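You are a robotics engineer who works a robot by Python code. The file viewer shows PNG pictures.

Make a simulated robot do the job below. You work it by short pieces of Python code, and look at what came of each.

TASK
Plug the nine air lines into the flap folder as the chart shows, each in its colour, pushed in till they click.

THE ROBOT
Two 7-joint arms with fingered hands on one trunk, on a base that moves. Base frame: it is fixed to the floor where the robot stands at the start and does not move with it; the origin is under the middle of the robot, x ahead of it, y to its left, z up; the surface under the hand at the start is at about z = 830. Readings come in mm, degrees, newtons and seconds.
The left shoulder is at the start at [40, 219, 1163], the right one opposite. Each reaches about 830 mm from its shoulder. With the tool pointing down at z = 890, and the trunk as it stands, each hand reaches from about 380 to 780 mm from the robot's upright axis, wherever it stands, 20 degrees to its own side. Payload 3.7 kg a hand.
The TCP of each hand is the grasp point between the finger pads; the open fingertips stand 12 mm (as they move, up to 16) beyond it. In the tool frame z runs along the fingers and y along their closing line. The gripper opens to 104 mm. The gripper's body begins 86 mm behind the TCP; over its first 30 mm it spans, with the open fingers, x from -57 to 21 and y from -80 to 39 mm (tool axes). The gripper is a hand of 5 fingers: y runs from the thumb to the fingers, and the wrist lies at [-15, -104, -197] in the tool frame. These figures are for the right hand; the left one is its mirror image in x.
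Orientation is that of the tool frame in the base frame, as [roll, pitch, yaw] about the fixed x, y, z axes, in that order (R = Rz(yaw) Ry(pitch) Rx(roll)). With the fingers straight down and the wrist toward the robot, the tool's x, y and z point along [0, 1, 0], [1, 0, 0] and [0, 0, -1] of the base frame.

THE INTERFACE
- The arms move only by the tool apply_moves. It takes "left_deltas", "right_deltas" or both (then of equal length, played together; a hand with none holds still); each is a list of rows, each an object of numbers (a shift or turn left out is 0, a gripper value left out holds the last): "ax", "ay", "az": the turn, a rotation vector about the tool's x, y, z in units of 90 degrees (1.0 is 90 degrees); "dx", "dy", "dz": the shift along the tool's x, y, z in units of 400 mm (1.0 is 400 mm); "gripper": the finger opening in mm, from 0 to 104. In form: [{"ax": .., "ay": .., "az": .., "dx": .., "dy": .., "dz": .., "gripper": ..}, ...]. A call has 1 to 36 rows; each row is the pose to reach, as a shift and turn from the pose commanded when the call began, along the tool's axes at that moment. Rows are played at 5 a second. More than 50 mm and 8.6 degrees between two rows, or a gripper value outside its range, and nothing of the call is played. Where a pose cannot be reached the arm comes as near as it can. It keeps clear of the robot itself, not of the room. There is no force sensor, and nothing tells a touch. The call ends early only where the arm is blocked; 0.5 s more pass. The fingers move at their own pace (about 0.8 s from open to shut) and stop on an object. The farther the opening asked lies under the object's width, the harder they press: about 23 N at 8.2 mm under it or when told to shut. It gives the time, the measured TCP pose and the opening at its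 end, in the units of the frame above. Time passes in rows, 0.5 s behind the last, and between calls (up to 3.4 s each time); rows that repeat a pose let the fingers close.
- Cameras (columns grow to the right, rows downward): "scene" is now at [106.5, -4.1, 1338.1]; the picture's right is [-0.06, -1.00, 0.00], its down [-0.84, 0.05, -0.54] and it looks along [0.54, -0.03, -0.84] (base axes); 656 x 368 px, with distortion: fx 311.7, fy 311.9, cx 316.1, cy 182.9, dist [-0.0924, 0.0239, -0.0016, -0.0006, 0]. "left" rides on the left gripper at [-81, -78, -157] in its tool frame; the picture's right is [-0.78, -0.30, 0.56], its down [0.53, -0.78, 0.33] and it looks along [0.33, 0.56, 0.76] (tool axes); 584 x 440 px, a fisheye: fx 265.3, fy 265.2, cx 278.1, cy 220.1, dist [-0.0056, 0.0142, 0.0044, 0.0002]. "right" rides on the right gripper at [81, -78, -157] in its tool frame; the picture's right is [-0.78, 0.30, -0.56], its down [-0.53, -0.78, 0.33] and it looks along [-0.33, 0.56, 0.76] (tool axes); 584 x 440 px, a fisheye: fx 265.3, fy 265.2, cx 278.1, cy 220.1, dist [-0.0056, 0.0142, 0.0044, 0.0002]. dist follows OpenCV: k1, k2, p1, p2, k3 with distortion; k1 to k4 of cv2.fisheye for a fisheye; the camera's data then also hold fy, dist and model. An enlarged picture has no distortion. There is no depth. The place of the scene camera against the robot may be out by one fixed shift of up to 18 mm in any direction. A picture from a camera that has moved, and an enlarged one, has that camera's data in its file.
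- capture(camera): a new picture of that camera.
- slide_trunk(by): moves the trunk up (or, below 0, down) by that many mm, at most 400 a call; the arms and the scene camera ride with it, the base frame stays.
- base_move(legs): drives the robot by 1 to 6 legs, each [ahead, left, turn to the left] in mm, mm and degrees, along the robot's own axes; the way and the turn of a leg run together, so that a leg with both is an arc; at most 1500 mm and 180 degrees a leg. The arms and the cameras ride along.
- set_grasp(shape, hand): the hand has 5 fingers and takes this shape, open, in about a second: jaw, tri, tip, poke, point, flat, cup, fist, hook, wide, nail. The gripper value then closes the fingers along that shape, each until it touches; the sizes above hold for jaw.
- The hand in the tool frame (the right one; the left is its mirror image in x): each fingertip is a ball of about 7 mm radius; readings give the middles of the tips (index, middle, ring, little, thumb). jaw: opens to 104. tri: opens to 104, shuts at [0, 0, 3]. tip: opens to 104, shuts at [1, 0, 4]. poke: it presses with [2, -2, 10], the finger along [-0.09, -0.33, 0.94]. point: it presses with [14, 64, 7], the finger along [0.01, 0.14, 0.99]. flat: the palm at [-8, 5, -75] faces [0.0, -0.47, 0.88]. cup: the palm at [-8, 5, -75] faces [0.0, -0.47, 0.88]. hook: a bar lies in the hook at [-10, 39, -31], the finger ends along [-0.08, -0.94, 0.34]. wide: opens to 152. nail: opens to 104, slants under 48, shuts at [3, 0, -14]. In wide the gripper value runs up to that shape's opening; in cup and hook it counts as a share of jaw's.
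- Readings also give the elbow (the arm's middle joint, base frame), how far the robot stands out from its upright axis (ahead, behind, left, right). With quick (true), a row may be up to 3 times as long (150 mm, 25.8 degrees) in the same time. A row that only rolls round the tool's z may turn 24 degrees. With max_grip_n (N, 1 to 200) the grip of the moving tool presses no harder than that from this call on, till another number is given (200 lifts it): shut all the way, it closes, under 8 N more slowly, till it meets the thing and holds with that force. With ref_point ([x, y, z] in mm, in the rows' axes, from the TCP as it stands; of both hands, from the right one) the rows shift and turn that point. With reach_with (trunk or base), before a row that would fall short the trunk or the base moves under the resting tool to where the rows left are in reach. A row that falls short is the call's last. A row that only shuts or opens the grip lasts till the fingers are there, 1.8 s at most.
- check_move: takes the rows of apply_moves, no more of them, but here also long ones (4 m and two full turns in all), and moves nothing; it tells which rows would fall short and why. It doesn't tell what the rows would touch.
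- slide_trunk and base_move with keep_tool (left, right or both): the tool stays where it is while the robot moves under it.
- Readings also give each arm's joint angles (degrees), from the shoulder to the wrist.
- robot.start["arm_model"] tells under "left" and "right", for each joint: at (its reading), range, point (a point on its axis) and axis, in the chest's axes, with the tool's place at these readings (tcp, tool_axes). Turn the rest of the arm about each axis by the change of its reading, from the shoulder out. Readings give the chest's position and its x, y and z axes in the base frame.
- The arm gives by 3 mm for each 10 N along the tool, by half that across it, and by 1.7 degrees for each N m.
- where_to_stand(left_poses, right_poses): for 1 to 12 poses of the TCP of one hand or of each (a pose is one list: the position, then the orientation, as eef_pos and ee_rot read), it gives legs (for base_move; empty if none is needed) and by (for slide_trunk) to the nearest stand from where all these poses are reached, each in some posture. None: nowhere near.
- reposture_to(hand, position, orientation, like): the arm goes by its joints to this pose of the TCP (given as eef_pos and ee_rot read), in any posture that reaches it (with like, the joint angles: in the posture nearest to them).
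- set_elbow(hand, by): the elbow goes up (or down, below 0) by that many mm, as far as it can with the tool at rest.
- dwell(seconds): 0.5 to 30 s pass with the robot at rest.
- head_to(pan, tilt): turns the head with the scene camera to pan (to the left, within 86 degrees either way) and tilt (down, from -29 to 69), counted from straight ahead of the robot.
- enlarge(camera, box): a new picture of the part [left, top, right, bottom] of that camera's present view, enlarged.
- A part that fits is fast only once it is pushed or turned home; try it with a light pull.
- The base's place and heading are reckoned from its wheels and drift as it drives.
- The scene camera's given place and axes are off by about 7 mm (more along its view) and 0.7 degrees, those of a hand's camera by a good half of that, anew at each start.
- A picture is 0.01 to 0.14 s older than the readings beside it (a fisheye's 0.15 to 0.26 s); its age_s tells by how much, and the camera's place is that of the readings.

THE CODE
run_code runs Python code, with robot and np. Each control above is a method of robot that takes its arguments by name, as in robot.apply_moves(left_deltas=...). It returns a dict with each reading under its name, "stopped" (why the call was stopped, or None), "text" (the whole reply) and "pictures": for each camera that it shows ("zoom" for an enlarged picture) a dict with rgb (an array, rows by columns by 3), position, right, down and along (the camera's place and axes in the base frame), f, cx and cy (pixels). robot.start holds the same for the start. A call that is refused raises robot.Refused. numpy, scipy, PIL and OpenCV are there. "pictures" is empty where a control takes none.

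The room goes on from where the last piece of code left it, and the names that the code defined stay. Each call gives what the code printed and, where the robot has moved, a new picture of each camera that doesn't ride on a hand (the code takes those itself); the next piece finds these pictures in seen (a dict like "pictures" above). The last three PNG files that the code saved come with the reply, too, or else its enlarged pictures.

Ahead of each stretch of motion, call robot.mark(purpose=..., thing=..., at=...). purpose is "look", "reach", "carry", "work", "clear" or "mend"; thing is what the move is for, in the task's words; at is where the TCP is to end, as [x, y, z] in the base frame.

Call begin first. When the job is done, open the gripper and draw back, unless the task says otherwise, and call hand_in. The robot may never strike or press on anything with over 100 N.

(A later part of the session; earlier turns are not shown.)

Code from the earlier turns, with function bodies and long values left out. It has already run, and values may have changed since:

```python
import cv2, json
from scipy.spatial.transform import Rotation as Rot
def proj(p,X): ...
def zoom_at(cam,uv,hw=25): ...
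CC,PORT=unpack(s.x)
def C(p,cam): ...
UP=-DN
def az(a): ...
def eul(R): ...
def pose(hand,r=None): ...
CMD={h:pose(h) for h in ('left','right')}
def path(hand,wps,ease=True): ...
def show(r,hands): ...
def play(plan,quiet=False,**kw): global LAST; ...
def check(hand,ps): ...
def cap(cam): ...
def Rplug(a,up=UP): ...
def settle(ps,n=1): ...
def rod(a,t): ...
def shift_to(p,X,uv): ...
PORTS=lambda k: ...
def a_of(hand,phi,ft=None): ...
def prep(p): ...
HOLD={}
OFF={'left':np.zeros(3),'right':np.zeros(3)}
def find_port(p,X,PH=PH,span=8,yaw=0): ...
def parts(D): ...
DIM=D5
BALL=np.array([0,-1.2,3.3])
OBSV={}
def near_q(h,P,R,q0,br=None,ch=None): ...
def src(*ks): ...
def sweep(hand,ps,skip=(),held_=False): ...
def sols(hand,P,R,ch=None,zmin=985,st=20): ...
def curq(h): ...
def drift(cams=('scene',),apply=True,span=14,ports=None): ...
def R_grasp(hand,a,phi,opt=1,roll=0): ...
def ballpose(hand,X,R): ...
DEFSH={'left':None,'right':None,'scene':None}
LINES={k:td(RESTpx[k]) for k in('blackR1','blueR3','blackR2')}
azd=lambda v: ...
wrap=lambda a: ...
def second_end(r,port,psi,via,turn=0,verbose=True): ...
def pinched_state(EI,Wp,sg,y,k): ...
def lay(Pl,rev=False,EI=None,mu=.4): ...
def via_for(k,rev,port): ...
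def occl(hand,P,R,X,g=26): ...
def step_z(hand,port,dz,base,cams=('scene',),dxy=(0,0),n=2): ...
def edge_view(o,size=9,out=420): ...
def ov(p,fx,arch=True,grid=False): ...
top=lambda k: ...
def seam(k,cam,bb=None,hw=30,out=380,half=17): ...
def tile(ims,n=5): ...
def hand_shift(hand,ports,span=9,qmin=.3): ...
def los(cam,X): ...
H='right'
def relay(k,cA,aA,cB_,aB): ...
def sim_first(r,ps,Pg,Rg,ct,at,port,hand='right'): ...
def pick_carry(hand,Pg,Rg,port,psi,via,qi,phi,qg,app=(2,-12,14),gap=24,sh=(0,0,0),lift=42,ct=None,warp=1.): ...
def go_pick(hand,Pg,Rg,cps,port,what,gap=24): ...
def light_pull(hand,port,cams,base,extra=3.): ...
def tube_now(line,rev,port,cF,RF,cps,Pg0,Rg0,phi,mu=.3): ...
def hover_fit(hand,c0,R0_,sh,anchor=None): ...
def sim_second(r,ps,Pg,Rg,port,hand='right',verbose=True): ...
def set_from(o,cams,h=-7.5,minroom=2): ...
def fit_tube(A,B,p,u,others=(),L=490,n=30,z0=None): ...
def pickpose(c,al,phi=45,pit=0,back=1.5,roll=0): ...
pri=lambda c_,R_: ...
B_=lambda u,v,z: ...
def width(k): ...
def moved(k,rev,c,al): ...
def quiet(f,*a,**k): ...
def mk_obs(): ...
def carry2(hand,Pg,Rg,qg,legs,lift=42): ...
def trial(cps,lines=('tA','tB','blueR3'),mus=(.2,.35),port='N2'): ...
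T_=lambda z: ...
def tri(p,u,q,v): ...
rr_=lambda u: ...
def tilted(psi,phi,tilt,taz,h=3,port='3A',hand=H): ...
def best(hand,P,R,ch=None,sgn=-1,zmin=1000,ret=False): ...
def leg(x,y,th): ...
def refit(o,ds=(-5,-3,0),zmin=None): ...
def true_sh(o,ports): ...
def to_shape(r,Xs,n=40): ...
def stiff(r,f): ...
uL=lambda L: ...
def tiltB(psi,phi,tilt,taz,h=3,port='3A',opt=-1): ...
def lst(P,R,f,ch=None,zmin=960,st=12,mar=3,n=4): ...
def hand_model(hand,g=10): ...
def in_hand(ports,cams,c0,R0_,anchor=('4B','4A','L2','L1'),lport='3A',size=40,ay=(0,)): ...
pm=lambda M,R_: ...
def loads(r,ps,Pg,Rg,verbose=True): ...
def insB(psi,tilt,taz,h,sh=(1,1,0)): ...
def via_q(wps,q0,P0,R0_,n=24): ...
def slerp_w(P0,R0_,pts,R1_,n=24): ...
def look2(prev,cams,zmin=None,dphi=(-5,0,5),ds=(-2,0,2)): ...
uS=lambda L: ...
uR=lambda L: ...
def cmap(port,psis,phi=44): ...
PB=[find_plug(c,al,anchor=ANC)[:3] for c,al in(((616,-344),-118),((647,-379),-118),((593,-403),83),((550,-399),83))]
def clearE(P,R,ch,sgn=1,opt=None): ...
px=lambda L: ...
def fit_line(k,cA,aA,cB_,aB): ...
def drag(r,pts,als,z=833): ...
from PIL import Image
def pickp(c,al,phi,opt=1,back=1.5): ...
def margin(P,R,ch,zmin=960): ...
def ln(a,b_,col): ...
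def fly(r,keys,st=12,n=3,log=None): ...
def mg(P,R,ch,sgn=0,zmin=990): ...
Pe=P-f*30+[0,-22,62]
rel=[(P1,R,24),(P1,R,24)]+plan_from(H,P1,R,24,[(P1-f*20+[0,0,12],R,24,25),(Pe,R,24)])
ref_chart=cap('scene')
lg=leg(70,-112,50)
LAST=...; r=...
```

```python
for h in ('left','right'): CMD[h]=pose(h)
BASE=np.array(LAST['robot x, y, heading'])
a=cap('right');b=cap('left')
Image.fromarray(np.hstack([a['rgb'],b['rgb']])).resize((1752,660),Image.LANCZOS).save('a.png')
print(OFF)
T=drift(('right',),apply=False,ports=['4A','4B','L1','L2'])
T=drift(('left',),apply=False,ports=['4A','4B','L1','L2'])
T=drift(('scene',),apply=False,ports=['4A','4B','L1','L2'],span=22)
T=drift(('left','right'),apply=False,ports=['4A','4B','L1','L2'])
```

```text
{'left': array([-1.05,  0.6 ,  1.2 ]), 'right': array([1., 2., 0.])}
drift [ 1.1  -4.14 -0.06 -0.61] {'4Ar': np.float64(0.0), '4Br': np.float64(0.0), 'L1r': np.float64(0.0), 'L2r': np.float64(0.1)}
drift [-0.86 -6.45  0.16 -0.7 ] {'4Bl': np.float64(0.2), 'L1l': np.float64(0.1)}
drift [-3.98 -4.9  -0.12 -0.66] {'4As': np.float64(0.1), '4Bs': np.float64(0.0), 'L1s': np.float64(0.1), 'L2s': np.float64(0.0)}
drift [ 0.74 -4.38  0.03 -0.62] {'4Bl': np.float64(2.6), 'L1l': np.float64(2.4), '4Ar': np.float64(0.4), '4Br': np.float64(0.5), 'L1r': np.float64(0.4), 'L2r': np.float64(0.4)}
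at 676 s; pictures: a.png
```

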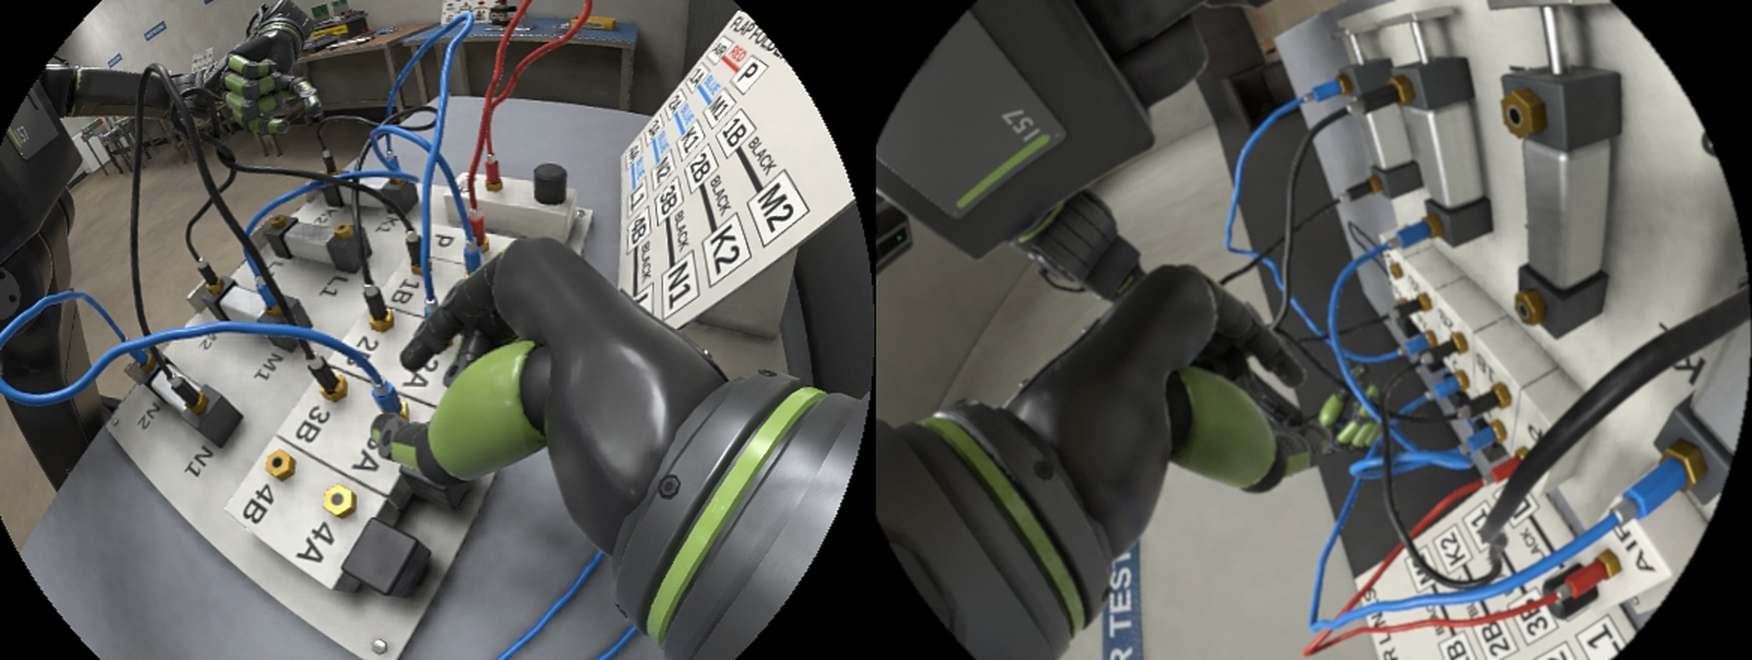

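```python
T=drift(('right',),apply=True,ports=['4A','4B','L1','L2']);OFF[H]=np.zeros(3);OFF['left']=np.array([2.,2.3,0])
for k in ('blueR2','blackR1'): LINES[k]=np.array([T(np.r_[p[:2],830.]) for p in LINES[k]])[:,:2]
obsA=mk_obs()
cb=T([604,-348.5,830.1]);cb[2]=830.1;alb=-124.6;print(cb,PORTS('4A'))
print([ (np.round(p[0],1),eul(p[1]).round(1)) for p in PB])
Pg,Rg=pickp(cb,alb,42);Ph=Pg+[0,0,22]
ps=settle(path(H,[(np.array([600,-290,945.]),None if 0 else Rot.from_matrix(rod(UP,np.radians(42))@CMD[H][1]).as_matrix(),22),(Ph+[0,0,22],Rg,21,40),(Ph,Rg,21,16)]))
print(len(ps),check(H,ps+[(Pg,Rg,21)]));sweep(H,ps)
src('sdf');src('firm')
```

```text
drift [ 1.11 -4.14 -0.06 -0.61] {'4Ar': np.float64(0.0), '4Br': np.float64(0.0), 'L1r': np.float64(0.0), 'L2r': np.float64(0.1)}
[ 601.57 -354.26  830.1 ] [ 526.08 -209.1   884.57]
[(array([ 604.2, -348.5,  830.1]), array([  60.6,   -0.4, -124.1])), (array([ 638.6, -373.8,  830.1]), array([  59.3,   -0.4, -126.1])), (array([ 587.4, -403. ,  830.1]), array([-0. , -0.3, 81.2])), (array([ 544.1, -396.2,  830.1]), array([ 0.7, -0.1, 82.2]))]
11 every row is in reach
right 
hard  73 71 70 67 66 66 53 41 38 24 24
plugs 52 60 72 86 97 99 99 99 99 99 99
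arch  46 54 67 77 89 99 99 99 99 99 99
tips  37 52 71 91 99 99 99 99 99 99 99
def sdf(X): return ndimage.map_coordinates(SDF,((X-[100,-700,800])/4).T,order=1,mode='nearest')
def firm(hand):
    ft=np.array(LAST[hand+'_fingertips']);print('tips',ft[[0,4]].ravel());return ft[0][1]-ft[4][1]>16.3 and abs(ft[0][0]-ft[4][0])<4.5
at 676 s; pictures: scene, 2543_zoom.png, 2544_zoom.png, 2545_zoom.png
```

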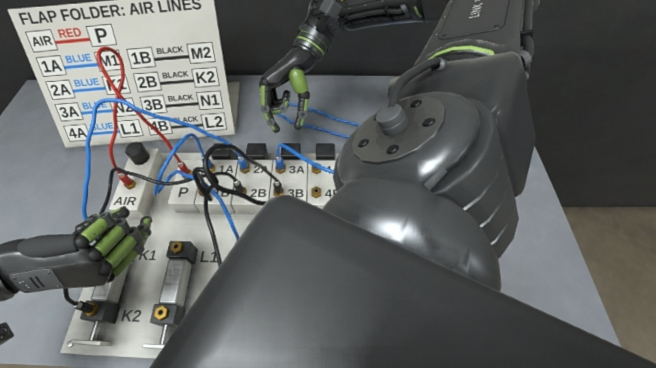

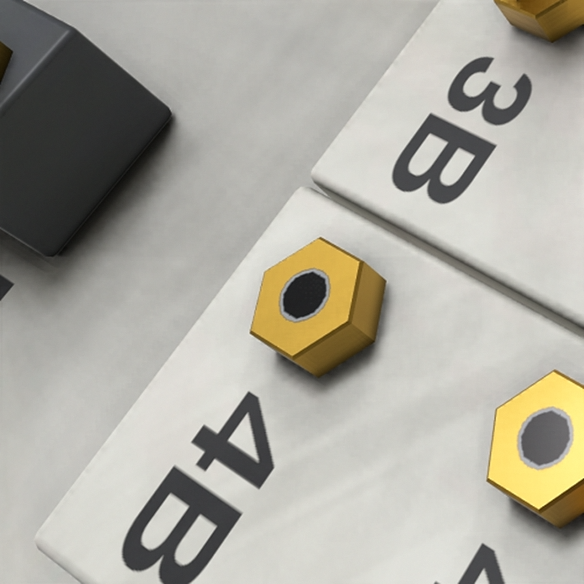

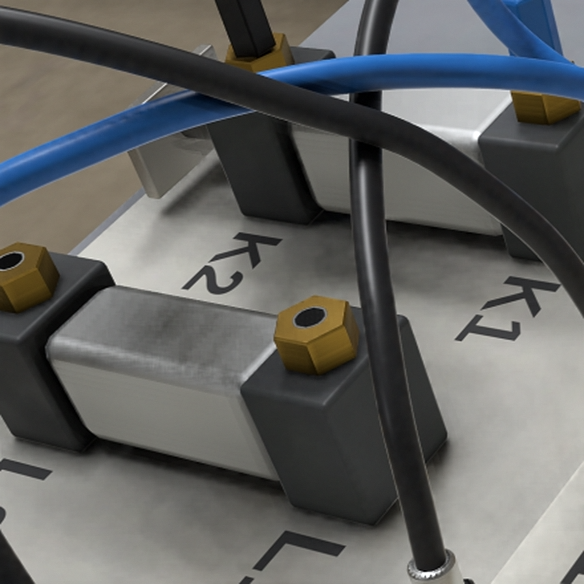

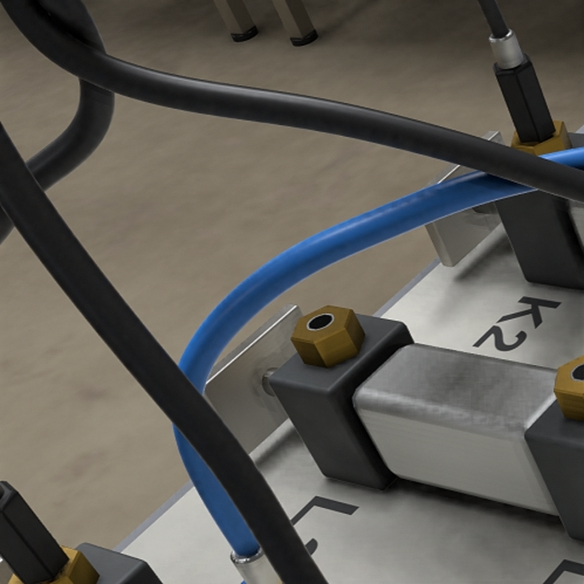

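```python
robot.mark(purpose='reach',thing='blue air line plug for port 4A',at=[float(v) for v in Pg])
r=play({H:ps})
sh=hand_shift(H,['4A','4B'])
c,Rr=hover_fit(H,cb,Rplug(az(alb)),sh)
Image.fromarray(cap('right')['rgb']).resize((1168,880),Image.LANCZOS).save('b.png')
```

```text
right t 678.9 pos [ 601.4 -349.2  856.3] err [-1.29  1.33  1.75] rot err 0.38 gap 20.9 q [ 52.  77. -90.  57. -60. 106.  71.] elbow [538.9, -369.5, 1159.9] chest z 1218.6
[('4A', 0.71, [-0.0, 0.8, 0.9]), ('4B', 0.75, [0.1, 0.8, 0.7])] -> [-0.   0.8  0.7]
Traceback (most recent call last):
  File "code490", line 4, in <module>
    c,Rr=hover_fit(H,cb,Rplug(az(alb)),sh)
         ~~~~~~~~~^^^^^^^^^^^^^^^^^^^^^^^^
  File "code369", line 8, in hover_fit
    res=sorted([ffit(V,c0+R0_[:,0]*i+un(R0_[:,1]*[1,1,0])*j,R0_,caps,ws=(2.5,1.8,1.2,.7),pri=pri) for i in(-4,0,4) for j in(-4,0,4)],key=lambda x:-x[2])
                ~~~~^^^^^^^^^^^^^^^^^^^^^^^^^^^^^^^^^^^^^^^^^^^^^^^^^^^^^^^^^^^^^^^^^^^^^^^^^^^^^
  File "code47", line 36, in ffit
    X,N,K=samp(p,c,R,caps,zmin=zmin)
          ~~~~^^^^^^^^^^^^^^^^^^^^^^
  File "code47", line 10, in samp
    uv=pin(p,V@R.T+c);H=cv2.convexHull(uv.astype(np.float32),returnPoints=False).ravel();J=np.roll(H,-1)
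             ~^~~~
ValueError: setting an array element with a sequence. The requested array has an inhomogeneous shape after 2 dimensions. The detected shape was (2, 3) + inhomogeneous part.
at 679 s; pictures: scene, 2549_zoom.png, 2550_zoom.png, 2551_zoom.png
```

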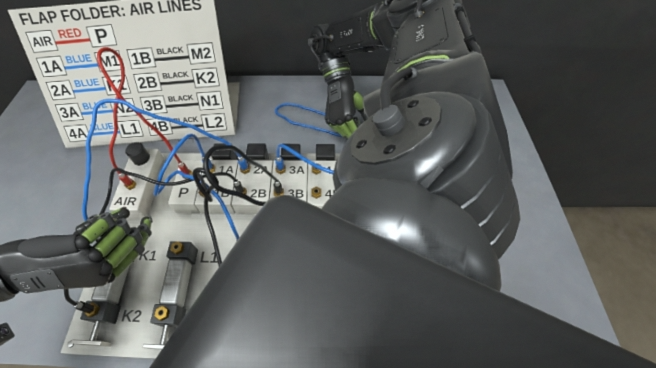

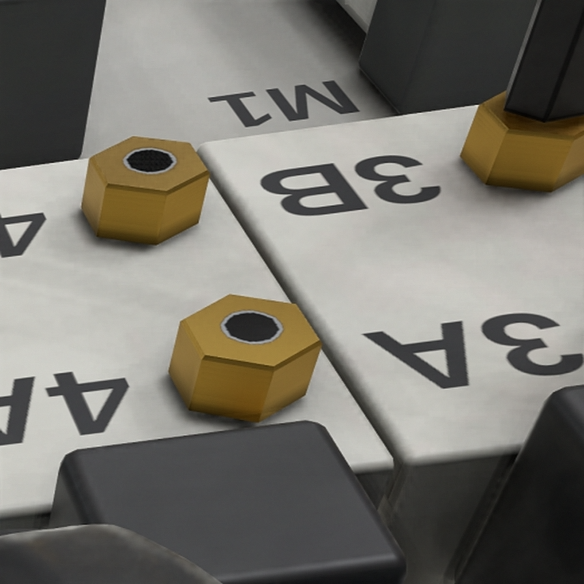

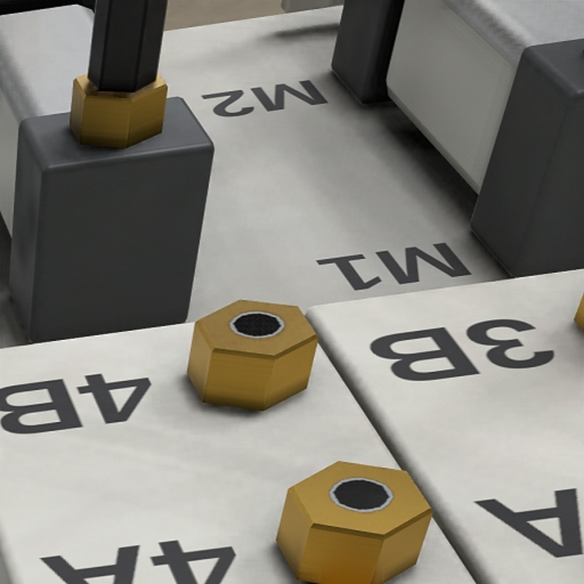

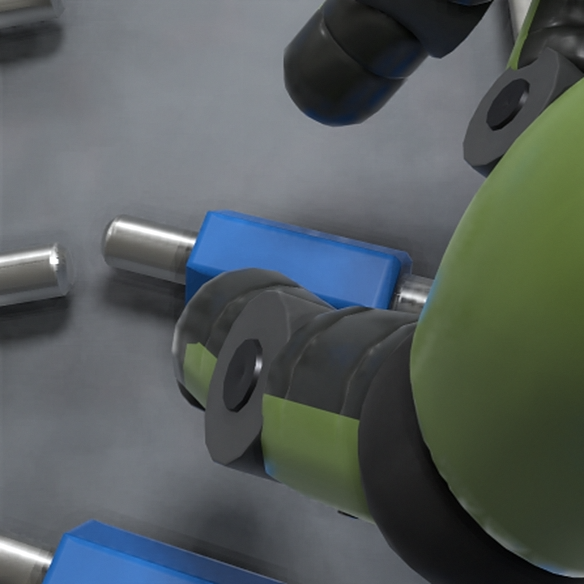

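```python
import linecache
PS_=parts(DIM);print(DIM)
c,Rr=hover_fit(H,cb,Rplug(az(alb)),sh)
Image.fromarray(cap('right')['rgb']).resize((1168,880),Image.LANCZOS).save('b.png')
print(CMD[H][0],pose(H)[0])
# last calls that made a good pinch
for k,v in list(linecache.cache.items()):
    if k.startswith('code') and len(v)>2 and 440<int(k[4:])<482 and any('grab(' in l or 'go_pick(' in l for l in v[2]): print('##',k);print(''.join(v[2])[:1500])
```

```text
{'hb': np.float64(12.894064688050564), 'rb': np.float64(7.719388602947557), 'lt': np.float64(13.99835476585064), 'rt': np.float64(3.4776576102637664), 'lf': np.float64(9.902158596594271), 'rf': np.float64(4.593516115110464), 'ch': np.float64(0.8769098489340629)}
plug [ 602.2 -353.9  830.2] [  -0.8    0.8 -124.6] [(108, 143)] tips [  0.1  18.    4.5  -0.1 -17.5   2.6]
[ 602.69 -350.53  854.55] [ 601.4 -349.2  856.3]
at 679 s; pictures: a.png, b.png
```

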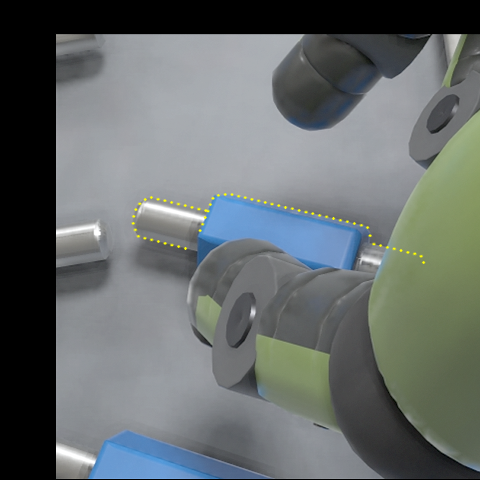

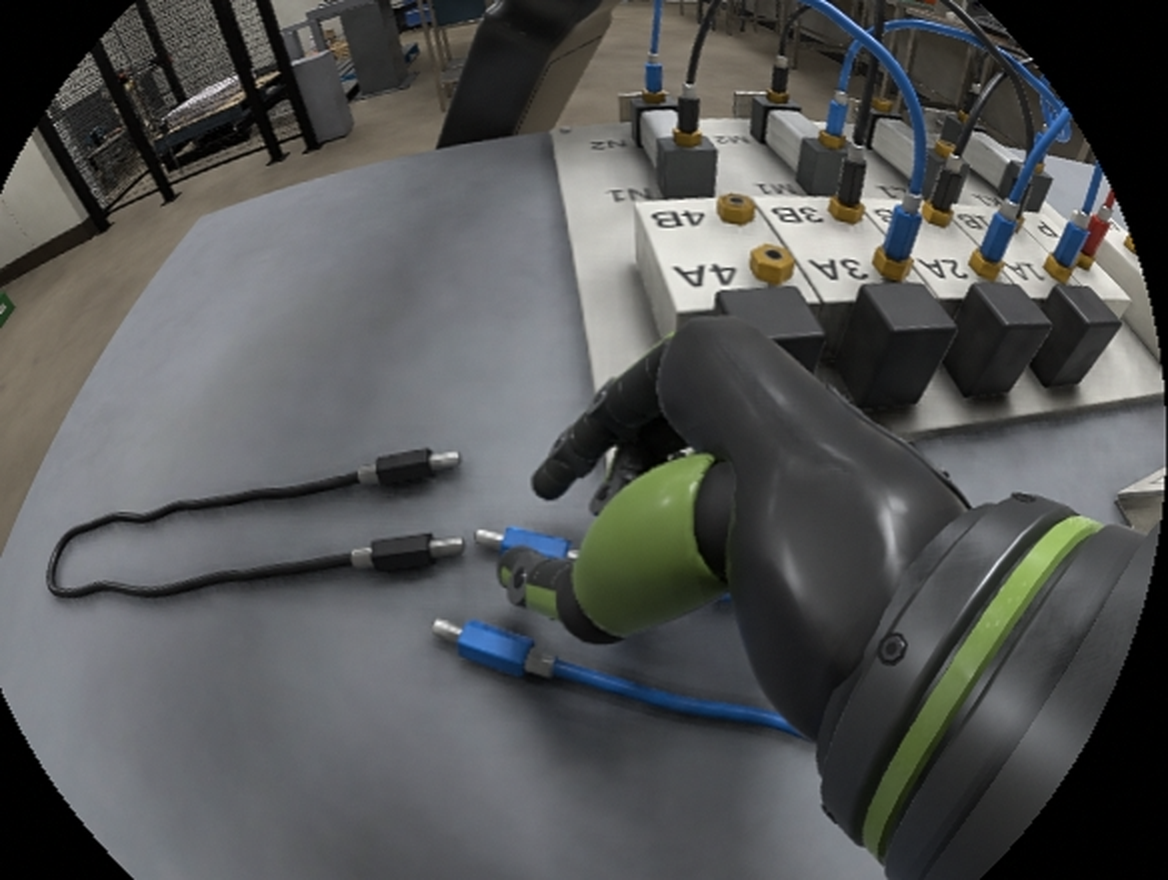

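```python
sh=hand_shift(H,['4A','4B','3A','2A','1A','N1','N2','3B','M2'],span=4)
ks=sorted([int(k[4:]) for k,v in linecache.cache.items() if k.startswith('code') and len(v)>2 and any(('grab(H' in l or 'go_pick(H' in l) for l in v[2])]);print(ks)
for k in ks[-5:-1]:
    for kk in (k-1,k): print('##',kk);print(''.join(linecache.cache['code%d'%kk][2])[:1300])
Image.fromarray(np.zeros((8,8,3),np.uint8)).save('a.png')
```

```text
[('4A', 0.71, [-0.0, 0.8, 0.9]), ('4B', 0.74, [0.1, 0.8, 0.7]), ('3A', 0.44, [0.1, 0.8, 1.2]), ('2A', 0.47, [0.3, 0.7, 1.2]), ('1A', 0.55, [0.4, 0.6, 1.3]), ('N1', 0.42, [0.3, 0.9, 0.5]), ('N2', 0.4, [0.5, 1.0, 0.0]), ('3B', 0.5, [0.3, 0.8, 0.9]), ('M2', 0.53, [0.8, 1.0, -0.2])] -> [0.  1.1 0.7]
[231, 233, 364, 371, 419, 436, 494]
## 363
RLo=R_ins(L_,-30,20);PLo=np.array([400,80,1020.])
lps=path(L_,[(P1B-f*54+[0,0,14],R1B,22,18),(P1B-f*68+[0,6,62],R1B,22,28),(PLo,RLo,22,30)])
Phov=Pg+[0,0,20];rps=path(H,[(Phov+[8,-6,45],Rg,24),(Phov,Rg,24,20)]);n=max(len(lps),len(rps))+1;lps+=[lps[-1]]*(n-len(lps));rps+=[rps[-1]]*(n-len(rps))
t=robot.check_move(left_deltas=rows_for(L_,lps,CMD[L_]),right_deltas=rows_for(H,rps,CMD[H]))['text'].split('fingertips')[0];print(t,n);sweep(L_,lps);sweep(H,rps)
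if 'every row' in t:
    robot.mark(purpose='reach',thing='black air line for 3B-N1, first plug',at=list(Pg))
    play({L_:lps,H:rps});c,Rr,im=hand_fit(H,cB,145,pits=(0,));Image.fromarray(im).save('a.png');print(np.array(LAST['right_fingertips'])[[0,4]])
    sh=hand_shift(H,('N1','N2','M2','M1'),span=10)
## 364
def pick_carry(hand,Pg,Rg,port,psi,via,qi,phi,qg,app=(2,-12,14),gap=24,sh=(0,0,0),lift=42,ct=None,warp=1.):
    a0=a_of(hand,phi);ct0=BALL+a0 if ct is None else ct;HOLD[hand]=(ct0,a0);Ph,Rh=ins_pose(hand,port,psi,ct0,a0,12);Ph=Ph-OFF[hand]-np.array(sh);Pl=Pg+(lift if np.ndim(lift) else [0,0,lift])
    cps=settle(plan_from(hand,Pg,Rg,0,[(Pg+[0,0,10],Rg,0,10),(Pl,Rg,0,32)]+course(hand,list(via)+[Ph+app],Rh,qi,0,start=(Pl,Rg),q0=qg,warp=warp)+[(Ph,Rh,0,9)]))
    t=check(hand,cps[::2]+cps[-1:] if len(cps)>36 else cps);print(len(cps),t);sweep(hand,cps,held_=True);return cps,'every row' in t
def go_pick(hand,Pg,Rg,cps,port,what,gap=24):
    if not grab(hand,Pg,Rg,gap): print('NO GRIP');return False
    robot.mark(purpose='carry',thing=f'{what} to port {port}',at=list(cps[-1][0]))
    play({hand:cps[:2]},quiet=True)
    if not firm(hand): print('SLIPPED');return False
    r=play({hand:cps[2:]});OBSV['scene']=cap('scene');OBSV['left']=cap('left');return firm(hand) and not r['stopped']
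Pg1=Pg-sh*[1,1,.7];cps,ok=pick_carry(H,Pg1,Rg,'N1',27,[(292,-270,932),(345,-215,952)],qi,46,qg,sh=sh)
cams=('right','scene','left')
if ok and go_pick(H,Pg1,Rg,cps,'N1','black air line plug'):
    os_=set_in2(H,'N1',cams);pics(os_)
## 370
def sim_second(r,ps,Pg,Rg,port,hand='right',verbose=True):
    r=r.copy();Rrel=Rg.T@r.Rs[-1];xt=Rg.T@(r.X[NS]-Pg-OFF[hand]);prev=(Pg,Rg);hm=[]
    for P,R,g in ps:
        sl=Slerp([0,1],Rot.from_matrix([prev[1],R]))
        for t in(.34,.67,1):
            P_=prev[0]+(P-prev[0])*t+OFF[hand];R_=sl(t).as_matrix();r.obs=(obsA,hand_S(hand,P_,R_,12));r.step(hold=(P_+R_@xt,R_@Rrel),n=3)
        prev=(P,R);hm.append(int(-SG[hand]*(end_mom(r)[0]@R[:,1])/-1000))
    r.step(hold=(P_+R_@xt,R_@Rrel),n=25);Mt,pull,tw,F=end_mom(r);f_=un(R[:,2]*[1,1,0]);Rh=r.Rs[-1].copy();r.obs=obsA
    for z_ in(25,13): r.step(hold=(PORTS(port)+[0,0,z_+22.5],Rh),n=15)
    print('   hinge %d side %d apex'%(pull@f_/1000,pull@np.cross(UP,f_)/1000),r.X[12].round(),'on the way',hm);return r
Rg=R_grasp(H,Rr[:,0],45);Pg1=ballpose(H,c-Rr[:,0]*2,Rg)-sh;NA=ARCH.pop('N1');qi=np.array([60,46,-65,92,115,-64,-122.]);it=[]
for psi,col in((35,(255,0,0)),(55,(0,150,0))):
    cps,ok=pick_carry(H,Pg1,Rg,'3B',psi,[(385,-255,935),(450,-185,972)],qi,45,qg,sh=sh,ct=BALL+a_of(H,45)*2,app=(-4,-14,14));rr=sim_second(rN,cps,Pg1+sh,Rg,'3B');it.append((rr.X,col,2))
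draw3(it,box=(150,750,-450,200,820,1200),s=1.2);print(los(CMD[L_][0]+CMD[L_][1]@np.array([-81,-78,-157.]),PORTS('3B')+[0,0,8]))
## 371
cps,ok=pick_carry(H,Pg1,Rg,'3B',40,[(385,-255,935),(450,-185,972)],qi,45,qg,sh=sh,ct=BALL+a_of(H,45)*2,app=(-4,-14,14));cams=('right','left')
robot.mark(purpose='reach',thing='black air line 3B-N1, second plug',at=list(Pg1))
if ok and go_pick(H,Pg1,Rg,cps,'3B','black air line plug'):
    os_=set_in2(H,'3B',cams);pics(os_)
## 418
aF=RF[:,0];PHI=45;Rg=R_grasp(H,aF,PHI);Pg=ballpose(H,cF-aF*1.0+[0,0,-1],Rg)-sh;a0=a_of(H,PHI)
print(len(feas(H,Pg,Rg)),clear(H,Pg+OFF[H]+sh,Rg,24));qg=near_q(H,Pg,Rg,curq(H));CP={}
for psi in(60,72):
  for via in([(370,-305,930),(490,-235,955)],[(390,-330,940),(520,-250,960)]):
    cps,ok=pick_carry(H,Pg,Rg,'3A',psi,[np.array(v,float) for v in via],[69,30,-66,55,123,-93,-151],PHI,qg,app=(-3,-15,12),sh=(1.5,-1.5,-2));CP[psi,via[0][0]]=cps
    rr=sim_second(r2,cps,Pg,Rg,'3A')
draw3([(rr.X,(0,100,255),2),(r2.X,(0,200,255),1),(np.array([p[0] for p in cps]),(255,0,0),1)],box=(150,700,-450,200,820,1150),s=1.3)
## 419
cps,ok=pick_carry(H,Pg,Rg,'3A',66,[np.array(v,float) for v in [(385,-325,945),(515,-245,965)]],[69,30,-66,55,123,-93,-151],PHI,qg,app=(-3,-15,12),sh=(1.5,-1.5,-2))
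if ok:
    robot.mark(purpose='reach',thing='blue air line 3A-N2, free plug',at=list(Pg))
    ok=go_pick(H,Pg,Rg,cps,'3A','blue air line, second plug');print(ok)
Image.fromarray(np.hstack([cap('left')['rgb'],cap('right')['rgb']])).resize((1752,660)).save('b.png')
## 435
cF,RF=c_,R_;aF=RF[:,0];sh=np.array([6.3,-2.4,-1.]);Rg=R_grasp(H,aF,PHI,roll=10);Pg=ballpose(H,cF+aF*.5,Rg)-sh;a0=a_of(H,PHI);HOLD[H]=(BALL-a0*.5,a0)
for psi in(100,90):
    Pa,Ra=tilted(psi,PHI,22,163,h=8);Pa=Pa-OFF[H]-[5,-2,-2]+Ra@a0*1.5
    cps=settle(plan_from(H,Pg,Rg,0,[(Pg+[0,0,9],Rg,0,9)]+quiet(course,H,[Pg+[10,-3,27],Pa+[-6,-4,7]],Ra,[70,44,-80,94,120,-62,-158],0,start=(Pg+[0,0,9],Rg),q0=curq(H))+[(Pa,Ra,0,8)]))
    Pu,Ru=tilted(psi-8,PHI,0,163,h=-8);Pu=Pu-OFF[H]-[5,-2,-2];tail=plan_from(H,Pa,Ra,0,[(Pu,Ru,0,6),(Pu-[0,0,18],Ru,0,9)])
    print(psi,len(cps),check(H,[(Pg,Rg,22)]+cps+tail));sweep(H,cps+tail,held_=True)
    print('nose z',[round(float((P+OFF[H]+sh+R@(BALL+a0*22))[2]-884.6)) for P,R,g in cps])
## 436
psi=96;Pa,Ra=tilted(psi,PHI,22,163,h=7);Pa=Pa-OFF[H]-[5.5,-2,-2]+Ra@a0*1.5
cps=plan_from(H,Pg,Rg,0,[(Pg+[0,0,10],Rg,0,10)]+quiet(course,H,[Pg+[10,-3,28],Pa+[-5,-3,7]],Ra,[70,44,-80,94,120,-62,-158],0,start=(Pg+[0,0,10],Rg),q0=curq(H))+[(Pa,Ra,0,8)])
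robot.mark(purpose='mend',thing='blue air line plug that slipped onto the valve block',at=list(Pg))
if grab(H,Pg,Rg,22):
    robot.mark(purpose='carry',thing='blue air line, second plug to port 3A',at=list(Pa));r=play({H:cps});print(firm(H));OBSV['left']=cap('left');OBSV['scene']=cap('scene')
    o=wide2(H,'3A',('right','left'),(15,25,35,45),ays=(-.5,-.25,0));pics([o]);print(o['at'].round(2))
at 679 s; pictures: a.png
```

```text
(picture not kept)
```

```python
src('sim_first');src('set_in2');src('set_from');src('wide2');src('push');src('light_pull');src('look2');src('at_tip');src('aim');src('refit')
sh=np.array([0,1.,.8]);PHI=42
Rg=R_grasp(H,az(-124.6),PHI);Pg=ballpose(H,np.r_[c[:2],830.1]-az(-124.6)*1.5,Rg)-sh;qg=near_q(H,Pg,Rg,curq(H));print(Pg,qg.round())
sols(H,*tiltB(42,PHI,0,0,h=12,port='4A',opt=1),st=10,zmin=1150)
cps,ok=pick_carry(H,Pg,Rg,'4A',42,[np.array([585,-318,925.]),np.array([550,-262,945.])],[46,124,-118,122,29,40,-45],PHI,qg,app=(2,-12,14),sh=(0,0,0),ct=BALL+a_of(H,PHI)*1.5)
```

```text
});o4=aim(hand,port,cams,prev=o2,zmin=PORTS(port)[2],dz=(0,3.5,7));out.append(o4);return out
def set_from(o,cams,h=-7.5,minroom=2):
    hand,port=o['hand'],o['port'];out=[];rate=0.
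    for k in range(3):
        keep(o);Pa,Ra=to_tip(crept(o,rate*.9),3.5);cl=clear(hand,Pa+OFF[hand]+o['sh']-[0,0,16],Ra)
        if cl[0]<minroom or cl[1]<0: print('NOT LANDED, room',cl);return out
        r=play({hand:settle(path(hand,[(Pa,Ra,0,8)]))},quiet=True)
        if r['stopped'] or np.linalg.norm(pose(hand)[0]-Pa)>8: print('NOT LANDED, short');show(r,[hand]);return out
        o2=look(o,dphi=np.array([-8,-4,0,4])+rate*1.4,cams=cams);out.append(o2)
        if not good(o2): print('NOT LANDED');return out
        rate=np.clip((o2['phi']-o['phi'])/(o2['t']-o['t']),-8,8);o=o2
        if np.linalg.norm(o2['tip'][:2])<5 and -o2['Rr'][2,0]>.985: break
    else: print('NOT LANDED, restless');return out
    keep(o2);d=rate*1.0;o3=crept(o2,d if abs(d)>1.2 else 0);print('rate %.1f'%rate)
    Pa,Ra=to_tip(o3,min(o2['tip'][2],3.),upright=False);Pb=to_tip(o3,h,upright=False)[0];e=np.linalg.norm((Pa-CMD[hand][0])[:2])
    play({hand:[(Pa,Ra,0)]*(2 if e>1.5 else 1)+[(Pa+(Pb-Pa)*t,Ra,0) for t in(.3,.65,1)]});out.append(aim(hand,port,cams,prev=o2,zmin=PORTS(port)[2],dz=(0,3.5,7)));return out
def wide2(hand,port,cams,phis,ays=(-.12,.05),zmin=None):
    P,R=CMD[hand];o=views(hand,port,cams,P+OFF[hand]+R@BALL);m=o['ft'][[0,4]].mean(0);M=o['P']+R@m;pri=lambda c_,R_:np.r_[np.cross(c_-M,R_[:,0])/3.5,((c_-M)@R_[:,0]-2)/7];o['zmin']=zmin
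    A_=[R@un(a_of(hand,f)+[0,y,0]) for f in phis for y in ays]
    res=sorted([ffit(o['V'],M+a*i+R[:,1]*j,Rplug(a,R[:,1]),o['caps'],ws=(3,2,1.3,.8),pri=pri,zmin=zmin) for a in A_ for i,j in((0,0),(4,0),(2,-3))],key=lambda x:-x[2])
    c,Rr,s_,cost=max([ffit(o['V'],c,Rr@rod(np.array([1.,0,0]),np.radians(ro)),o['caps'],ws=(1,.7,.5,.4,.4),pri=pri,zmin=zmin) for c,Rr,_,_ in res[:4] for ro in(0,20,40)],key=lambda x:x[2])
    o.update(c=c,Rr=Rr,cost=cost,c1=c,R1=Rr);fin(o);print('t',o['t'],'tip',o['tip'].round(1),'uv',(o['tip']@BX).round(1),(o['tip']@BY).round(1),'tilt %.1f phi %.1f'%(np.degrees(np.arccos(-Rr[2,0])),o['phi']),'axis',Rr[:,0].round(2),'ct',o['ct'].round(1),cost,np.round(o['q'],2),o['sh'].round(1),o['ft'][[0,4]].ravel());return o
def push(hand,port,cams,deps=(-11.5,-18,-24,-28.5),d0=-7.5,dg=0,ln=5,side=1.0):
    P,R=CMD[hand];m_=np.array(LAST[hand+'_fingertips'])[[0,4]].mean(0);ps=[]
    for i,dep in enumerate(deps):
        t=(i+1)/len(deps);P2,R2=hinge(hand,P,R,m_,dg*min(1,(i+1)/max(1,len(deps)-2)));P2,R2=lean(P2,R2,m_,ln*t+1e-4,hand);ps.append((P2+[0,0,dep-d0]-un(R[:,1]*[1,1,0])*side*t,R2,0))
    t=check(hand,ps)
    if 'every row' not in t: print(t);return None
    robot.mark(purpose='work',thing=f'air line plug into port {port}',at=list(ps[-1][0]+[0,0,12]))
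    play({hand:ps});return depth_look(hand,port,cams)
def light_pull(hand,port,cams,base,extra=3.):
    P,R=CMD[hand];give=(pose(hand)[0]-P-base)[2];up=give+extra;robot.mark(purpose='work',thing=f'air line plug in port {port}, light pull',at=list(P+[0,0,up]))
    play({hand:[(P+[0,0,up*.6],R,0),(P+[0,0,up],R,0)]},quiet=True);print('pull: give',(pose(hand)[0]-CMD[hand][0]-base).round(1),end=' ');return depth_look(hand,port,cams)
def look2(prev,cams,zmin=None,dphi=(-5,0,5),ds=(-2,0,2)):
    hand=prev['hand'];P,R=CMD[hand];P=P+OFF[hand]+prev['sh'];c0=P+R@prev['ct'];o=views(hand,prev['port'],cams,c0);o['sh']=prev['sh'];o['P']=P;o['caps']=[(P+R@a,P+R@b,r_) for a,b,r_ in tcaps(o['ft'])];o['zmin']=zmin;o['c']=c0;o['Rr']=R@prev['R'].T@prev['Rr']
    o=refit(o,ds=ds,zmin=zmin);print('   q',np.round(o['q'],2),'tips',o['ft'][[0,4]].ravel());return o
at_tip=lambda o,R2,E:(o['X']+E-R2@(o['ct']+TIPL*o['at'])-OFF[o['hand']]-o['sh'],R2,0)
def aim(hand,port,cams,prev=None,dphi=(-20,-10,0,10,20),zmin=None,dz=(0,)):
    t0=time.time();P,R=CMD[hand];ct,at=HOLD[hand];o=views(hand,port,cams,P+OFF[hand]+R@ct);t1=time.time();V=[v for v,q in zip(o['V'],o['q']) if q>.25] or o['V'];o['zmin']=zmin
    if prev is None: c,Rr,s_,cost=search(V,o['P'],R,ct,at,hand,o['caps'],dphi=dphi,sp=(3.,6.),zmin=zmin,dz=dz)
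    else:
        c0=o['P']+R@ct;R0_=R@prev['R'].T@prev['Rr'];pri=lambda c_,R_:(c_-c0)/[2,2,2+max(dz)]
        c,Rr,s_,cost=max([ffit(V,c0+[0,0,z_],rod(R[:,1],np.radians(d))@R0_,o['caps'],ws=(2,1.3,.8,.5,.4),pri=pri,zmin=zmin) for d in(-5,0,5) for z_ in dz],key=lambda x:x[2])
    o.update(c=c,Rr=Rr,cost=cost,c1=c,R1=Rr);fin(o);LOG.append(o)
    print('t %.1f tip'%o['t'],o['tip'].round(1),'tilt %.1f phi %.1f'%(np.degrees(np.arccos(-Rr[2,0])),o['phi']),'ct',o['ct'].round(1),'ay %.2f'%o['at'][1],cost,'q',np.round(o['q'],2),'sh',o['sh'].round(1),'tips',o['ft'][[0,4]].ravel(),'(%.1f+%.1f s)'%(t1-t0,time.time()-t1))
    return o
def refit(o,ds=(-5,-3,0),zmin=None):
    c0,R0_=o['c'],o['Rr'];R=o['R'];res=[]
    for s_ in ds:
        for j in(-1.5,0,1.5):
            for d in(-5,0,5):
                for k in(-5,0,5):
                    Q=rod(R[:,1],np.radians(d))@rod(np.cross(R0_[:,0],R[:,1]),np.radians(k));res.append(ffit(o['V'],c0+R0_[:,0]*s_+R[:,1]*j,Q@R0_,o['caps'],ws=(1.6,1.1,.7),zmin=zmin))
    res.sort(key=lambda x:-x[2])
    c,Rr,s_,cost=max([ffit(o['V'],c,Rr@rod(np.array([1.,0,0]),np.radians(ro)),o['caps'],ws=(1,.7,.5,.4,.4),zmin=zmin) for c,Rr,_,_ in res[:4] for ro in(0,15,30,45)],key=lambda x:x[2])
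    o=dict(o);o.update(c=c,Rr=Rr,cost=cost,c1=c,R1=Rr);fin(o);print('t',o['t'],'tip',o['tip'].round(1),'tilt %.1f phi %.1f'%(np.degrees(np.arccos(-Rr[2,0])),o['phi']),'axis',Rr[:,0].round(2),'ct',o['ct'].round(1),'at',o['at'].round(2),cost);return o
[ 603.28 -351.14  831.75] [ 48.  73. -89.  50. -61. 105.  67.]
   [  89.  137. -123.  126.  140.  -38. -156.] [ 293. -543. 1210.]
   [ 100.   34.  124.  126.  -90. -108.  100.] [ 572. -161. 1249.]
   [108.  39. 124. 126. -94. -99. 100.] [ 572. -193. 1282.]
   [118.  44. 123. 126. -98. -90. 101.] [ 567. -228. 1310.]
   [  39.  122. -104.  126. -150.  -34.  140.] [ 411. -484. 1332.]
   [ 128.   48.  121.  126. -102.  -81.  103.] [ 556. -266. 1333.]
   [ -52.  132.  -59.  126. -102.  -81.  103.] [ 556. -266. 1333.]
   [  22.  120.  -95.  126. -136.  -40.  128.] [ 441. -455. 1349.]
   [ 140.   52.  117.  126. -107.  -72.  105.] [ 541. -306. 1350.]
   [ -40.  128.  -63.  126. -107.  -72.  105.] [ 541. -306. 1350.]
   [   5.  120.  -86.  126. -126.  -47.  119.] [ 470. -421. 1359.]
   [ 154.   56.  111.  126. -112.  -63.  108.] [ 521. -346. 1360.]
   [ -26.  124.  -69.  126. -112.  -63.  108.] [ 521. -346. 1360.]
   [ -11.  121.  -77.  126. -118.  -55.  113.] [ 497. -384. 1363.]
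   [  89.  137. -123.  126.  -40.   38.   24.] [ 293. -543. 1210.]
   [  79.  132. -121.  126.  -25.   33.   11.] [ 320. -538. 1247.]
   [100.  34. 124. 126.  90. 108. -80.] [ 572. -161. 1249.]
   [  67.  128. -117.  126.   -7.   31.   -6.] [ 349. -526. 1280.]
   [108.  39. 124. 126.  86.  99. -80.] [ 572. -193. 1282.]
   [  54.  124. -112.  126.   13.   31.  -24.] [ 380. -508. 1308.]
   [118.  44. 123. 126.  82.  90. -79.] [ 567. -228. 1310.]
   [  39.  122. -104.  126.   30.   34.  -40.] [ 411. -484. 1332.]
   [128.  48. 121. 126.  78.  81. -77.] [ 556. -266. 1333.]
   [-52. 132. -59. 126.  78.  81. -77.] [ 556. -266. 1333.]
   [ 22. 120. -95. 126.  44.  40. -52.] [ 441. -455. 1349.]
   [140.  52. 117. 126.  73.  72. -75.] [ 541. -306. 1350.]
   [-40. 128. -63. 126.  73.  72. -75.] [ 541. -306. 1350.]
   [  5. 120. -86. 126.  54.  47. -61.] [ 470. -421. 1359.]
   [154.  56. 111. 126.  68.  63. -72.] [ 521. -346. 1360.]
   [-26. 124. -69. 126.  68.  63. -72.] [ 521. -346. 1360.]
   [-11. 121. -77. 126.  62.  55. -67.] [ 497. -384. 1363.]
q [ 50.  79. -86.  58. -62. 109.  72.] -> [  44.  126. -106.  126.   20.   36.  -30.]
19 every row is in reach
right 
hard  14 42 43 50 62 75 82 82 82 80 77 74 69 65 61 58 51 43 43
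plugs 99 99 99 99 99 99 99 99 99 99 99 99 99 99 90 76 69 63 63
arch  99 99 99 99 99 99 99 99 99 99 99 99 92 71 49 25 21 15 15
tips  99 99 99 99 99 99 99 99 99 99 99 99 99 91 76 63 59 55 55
at 679 s; pictures: scene
```

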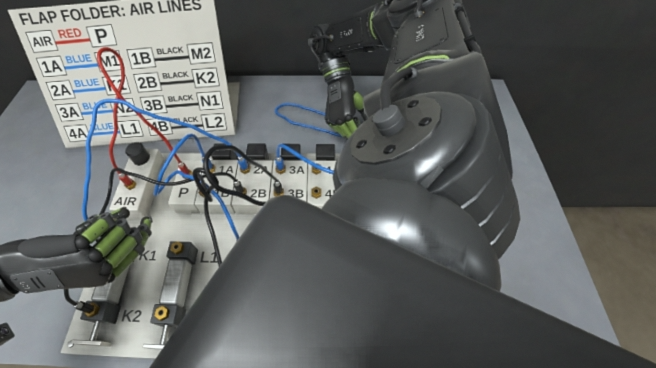

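```python
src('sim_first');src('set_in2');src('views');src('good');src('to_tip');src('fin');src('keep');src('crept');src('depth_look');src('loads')
r0=lay(LINES['blueR2'],True);r0.obs=obsA
try:
    rr=sim_first(r0,cps,Pg,Rg,'4A')
except Exception as e: print('ERR',e)
```

```text
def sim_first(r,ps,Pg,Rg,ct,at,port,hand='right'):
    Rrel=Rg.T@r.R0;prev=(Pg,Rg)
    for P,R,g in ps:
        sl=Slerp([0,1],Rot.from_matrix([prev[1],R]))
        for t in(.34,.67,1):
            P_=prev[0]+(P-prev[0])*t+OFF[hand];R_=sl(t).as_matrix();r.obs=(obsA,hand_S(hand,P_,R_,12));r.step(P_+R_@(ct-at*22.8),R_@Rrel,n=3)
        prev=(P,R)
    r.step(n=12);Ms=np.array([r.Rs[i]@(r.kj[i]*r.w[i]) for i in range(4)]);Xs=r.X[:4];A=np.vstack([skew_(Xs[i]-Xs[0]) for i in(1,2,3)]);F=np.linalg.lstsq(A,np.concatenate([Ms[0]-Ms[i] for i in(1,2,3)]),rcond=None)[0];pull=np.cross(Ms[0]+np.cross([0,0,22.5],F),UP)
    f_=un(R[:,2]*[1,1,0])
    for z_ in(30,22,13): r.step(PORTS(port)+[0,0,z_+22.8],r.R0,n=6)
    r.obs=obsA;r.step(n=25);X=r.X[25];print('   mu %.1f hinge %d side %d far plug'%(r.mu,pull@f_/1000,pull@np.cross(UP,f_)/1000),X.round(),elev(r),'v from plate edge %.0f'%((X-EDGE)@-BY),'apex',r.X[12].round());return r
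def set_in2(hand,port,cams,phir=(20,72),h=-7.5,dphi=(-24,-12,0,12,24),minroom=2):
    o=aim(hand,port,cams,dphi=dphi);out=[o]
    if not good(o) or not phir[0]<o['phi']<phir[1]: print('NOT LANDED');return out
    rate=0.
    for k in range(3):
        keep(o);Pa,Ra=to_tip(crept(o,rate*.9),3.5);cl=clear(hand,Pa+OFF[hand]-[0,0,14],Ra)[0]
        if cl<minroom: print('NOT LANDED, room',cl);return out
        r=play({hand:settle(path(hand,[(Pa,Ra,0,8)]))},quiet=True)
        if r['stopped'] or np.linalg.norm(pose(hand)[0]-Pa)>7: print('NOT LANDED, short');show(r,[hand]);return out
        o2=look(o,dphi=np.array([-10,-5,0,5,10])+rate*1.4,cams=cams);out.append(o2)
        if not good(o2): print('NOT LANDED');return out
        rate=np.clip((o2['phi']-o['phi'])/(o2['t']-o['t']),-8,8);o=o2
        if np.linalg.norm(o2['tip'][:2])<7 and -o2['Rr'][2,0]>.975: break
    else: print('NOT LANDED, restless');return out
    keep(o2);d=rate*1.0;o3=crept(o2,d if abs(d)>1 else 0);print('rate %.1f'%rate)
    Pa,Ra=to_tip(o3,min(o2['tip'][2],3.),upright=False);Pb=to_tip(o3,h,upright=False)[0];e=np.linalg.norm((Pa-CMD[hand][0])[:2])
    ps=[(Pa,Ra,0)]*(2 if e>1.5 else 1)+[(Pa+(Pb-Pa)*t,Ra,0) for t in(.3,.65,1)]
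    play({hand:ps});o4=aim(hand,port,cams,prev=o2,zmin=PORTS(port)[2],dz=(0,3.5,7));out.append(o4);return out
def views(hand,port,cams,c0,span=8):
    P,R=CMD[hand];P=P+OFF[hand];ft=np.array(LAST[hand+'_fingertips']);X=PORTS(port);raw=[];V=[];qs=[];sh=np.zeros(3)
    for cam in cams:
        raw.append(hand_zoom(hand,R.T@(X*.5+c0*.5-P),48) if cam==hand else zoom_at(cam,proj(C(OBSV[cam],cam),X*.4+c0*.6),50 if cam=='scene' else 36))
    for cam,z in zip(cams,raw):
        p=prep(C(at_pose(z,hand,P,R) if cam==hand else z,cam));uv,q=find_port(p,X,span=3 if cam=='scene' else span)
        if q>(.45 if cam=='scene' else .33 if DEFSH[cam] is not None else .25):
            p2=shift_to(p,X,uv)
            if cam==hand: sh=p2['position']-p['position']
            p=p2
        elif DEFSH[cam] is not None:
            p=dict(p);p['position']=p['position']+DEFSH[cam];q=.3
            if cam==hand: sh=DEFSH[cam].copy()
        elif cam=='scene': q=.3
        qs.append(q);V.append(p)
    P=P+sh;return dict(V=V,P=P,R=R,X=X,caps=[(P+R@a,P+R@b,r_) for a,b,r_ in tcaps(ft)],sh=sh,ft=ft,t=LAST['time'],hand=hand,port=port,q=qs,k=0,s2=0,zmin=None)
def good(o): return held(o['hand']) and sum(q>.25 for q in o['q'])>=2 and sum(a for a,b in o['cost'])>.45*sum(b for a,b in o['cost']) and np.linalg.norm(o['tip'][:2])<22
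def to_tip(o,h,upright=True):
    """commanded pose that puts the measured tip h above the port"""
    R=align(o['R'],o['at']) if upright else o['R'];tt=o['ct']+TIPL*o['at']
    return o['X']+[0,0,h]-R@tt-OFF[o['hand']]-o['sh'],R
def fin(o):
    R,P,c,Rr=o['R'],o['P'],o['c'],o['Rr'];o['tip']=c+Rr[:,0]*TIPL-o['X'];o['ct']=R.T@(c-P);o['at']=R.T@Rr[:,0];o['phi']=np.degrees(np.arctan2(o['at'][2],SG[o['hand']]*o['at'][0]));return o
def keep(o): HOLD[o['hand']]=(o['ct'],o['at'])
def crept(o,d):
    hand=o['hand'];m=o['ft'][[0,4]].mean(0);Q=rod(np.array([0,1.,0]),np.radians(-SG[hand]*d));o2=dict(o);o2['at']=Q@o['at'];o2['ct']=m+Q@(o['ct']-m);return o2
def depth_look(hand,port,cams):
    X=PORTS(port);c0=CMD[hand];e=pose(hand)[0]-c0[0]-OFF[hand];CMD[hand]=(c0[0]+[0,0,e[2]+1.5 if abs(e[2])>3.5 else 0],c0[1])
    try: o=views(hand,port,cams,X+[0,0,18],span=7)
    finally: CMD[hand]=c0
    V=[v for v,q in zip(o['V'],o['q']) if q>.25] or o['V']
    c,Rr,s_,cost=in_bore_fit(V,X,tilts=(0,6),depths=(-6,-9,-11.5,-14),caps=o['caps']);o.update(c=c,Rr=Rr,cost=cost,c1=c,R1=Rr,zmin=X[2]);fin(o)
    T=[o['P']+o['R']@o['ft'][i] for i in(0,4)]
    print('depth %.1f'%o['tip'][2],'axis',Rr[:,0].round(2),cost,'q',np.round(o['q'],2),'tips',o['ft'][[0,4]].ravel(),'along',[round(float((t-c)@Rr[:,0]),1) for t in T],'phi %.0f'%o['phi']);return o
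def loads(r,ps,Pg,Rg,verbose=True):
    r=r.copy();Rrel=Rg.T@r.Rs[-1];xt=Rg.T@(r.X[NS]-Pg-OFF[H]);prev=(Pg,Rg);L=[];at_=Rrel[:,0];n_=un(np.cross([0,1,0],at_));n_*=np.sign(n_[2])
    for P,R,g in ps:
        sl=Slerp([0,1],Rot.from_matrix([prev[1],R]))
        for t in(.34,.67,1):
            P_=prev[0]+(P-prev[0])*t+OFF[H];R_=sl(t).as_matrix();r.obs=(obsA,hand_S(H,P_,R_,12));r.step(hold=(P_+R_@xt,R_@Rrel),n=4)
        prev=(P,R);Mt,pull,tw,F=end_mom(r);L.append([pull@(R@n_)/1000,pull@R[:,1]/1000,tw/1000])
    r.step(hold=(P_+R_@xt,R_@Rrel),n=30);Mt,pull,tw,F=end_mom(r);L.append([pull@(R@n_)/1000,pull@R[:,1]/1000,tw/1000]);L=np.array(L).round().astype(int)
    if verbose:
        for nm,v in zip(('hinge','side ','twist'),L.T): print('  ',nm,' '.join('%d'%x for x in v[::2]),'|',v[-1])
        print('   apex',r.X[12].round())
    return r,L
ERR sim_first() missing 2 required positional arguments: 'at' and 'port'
at 679 s; pictures: none, as the robot has not moved
```

```python
rr=sim_first(lay(LINES['blueR2'],True),cps,Pg,Rg,*HOLD[H],'4A')
OBSV['left']=cap('left');OBSV['scene']=cap('scene');ims=[]
for cam in ('left','scene'):
    z=zoom_at(cam,proj(C(OBSV[cam],cam),PORTS('4A')+[0,0,10]),36);p=prep(C(z,cam));uv,q=find_port(p,PORTS('4A'),span=8);print(cam,q,shift_to(p,PORTS('4A'),uv)['position']-p['position'])
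    im=z['rgb'].copy();cv2.drawMarker(im,tuple(int(v) for v in uv),(255,0,255),0,12,1);ims.append(cv2.resize(im,(int(im.shape[1]*500/im.shape[0]),500)))
Image.fromarray(np.hstack(ims)).save('a.png');print(DEFSH,CMD['left'][0],eul(CMD['left'][1]))
```

```text
mu 0.4 hinge 38 side -28 far plug [ 625. -387.  828.] az -96 pitch 7 v from plate edge 71 apex [ 696. -149.  883.]
left 0.2415761798620224 [ 2.63  1.54 -0.67]
scene 0.5796481370925903 [3.85 1.21 2.42]
{'left': None, 'right': None, 'scene': None} [ 403.6   70.9 1017.8] [-179.1  -69.8  -32.5]
at 679 s; pictures: a.png
```

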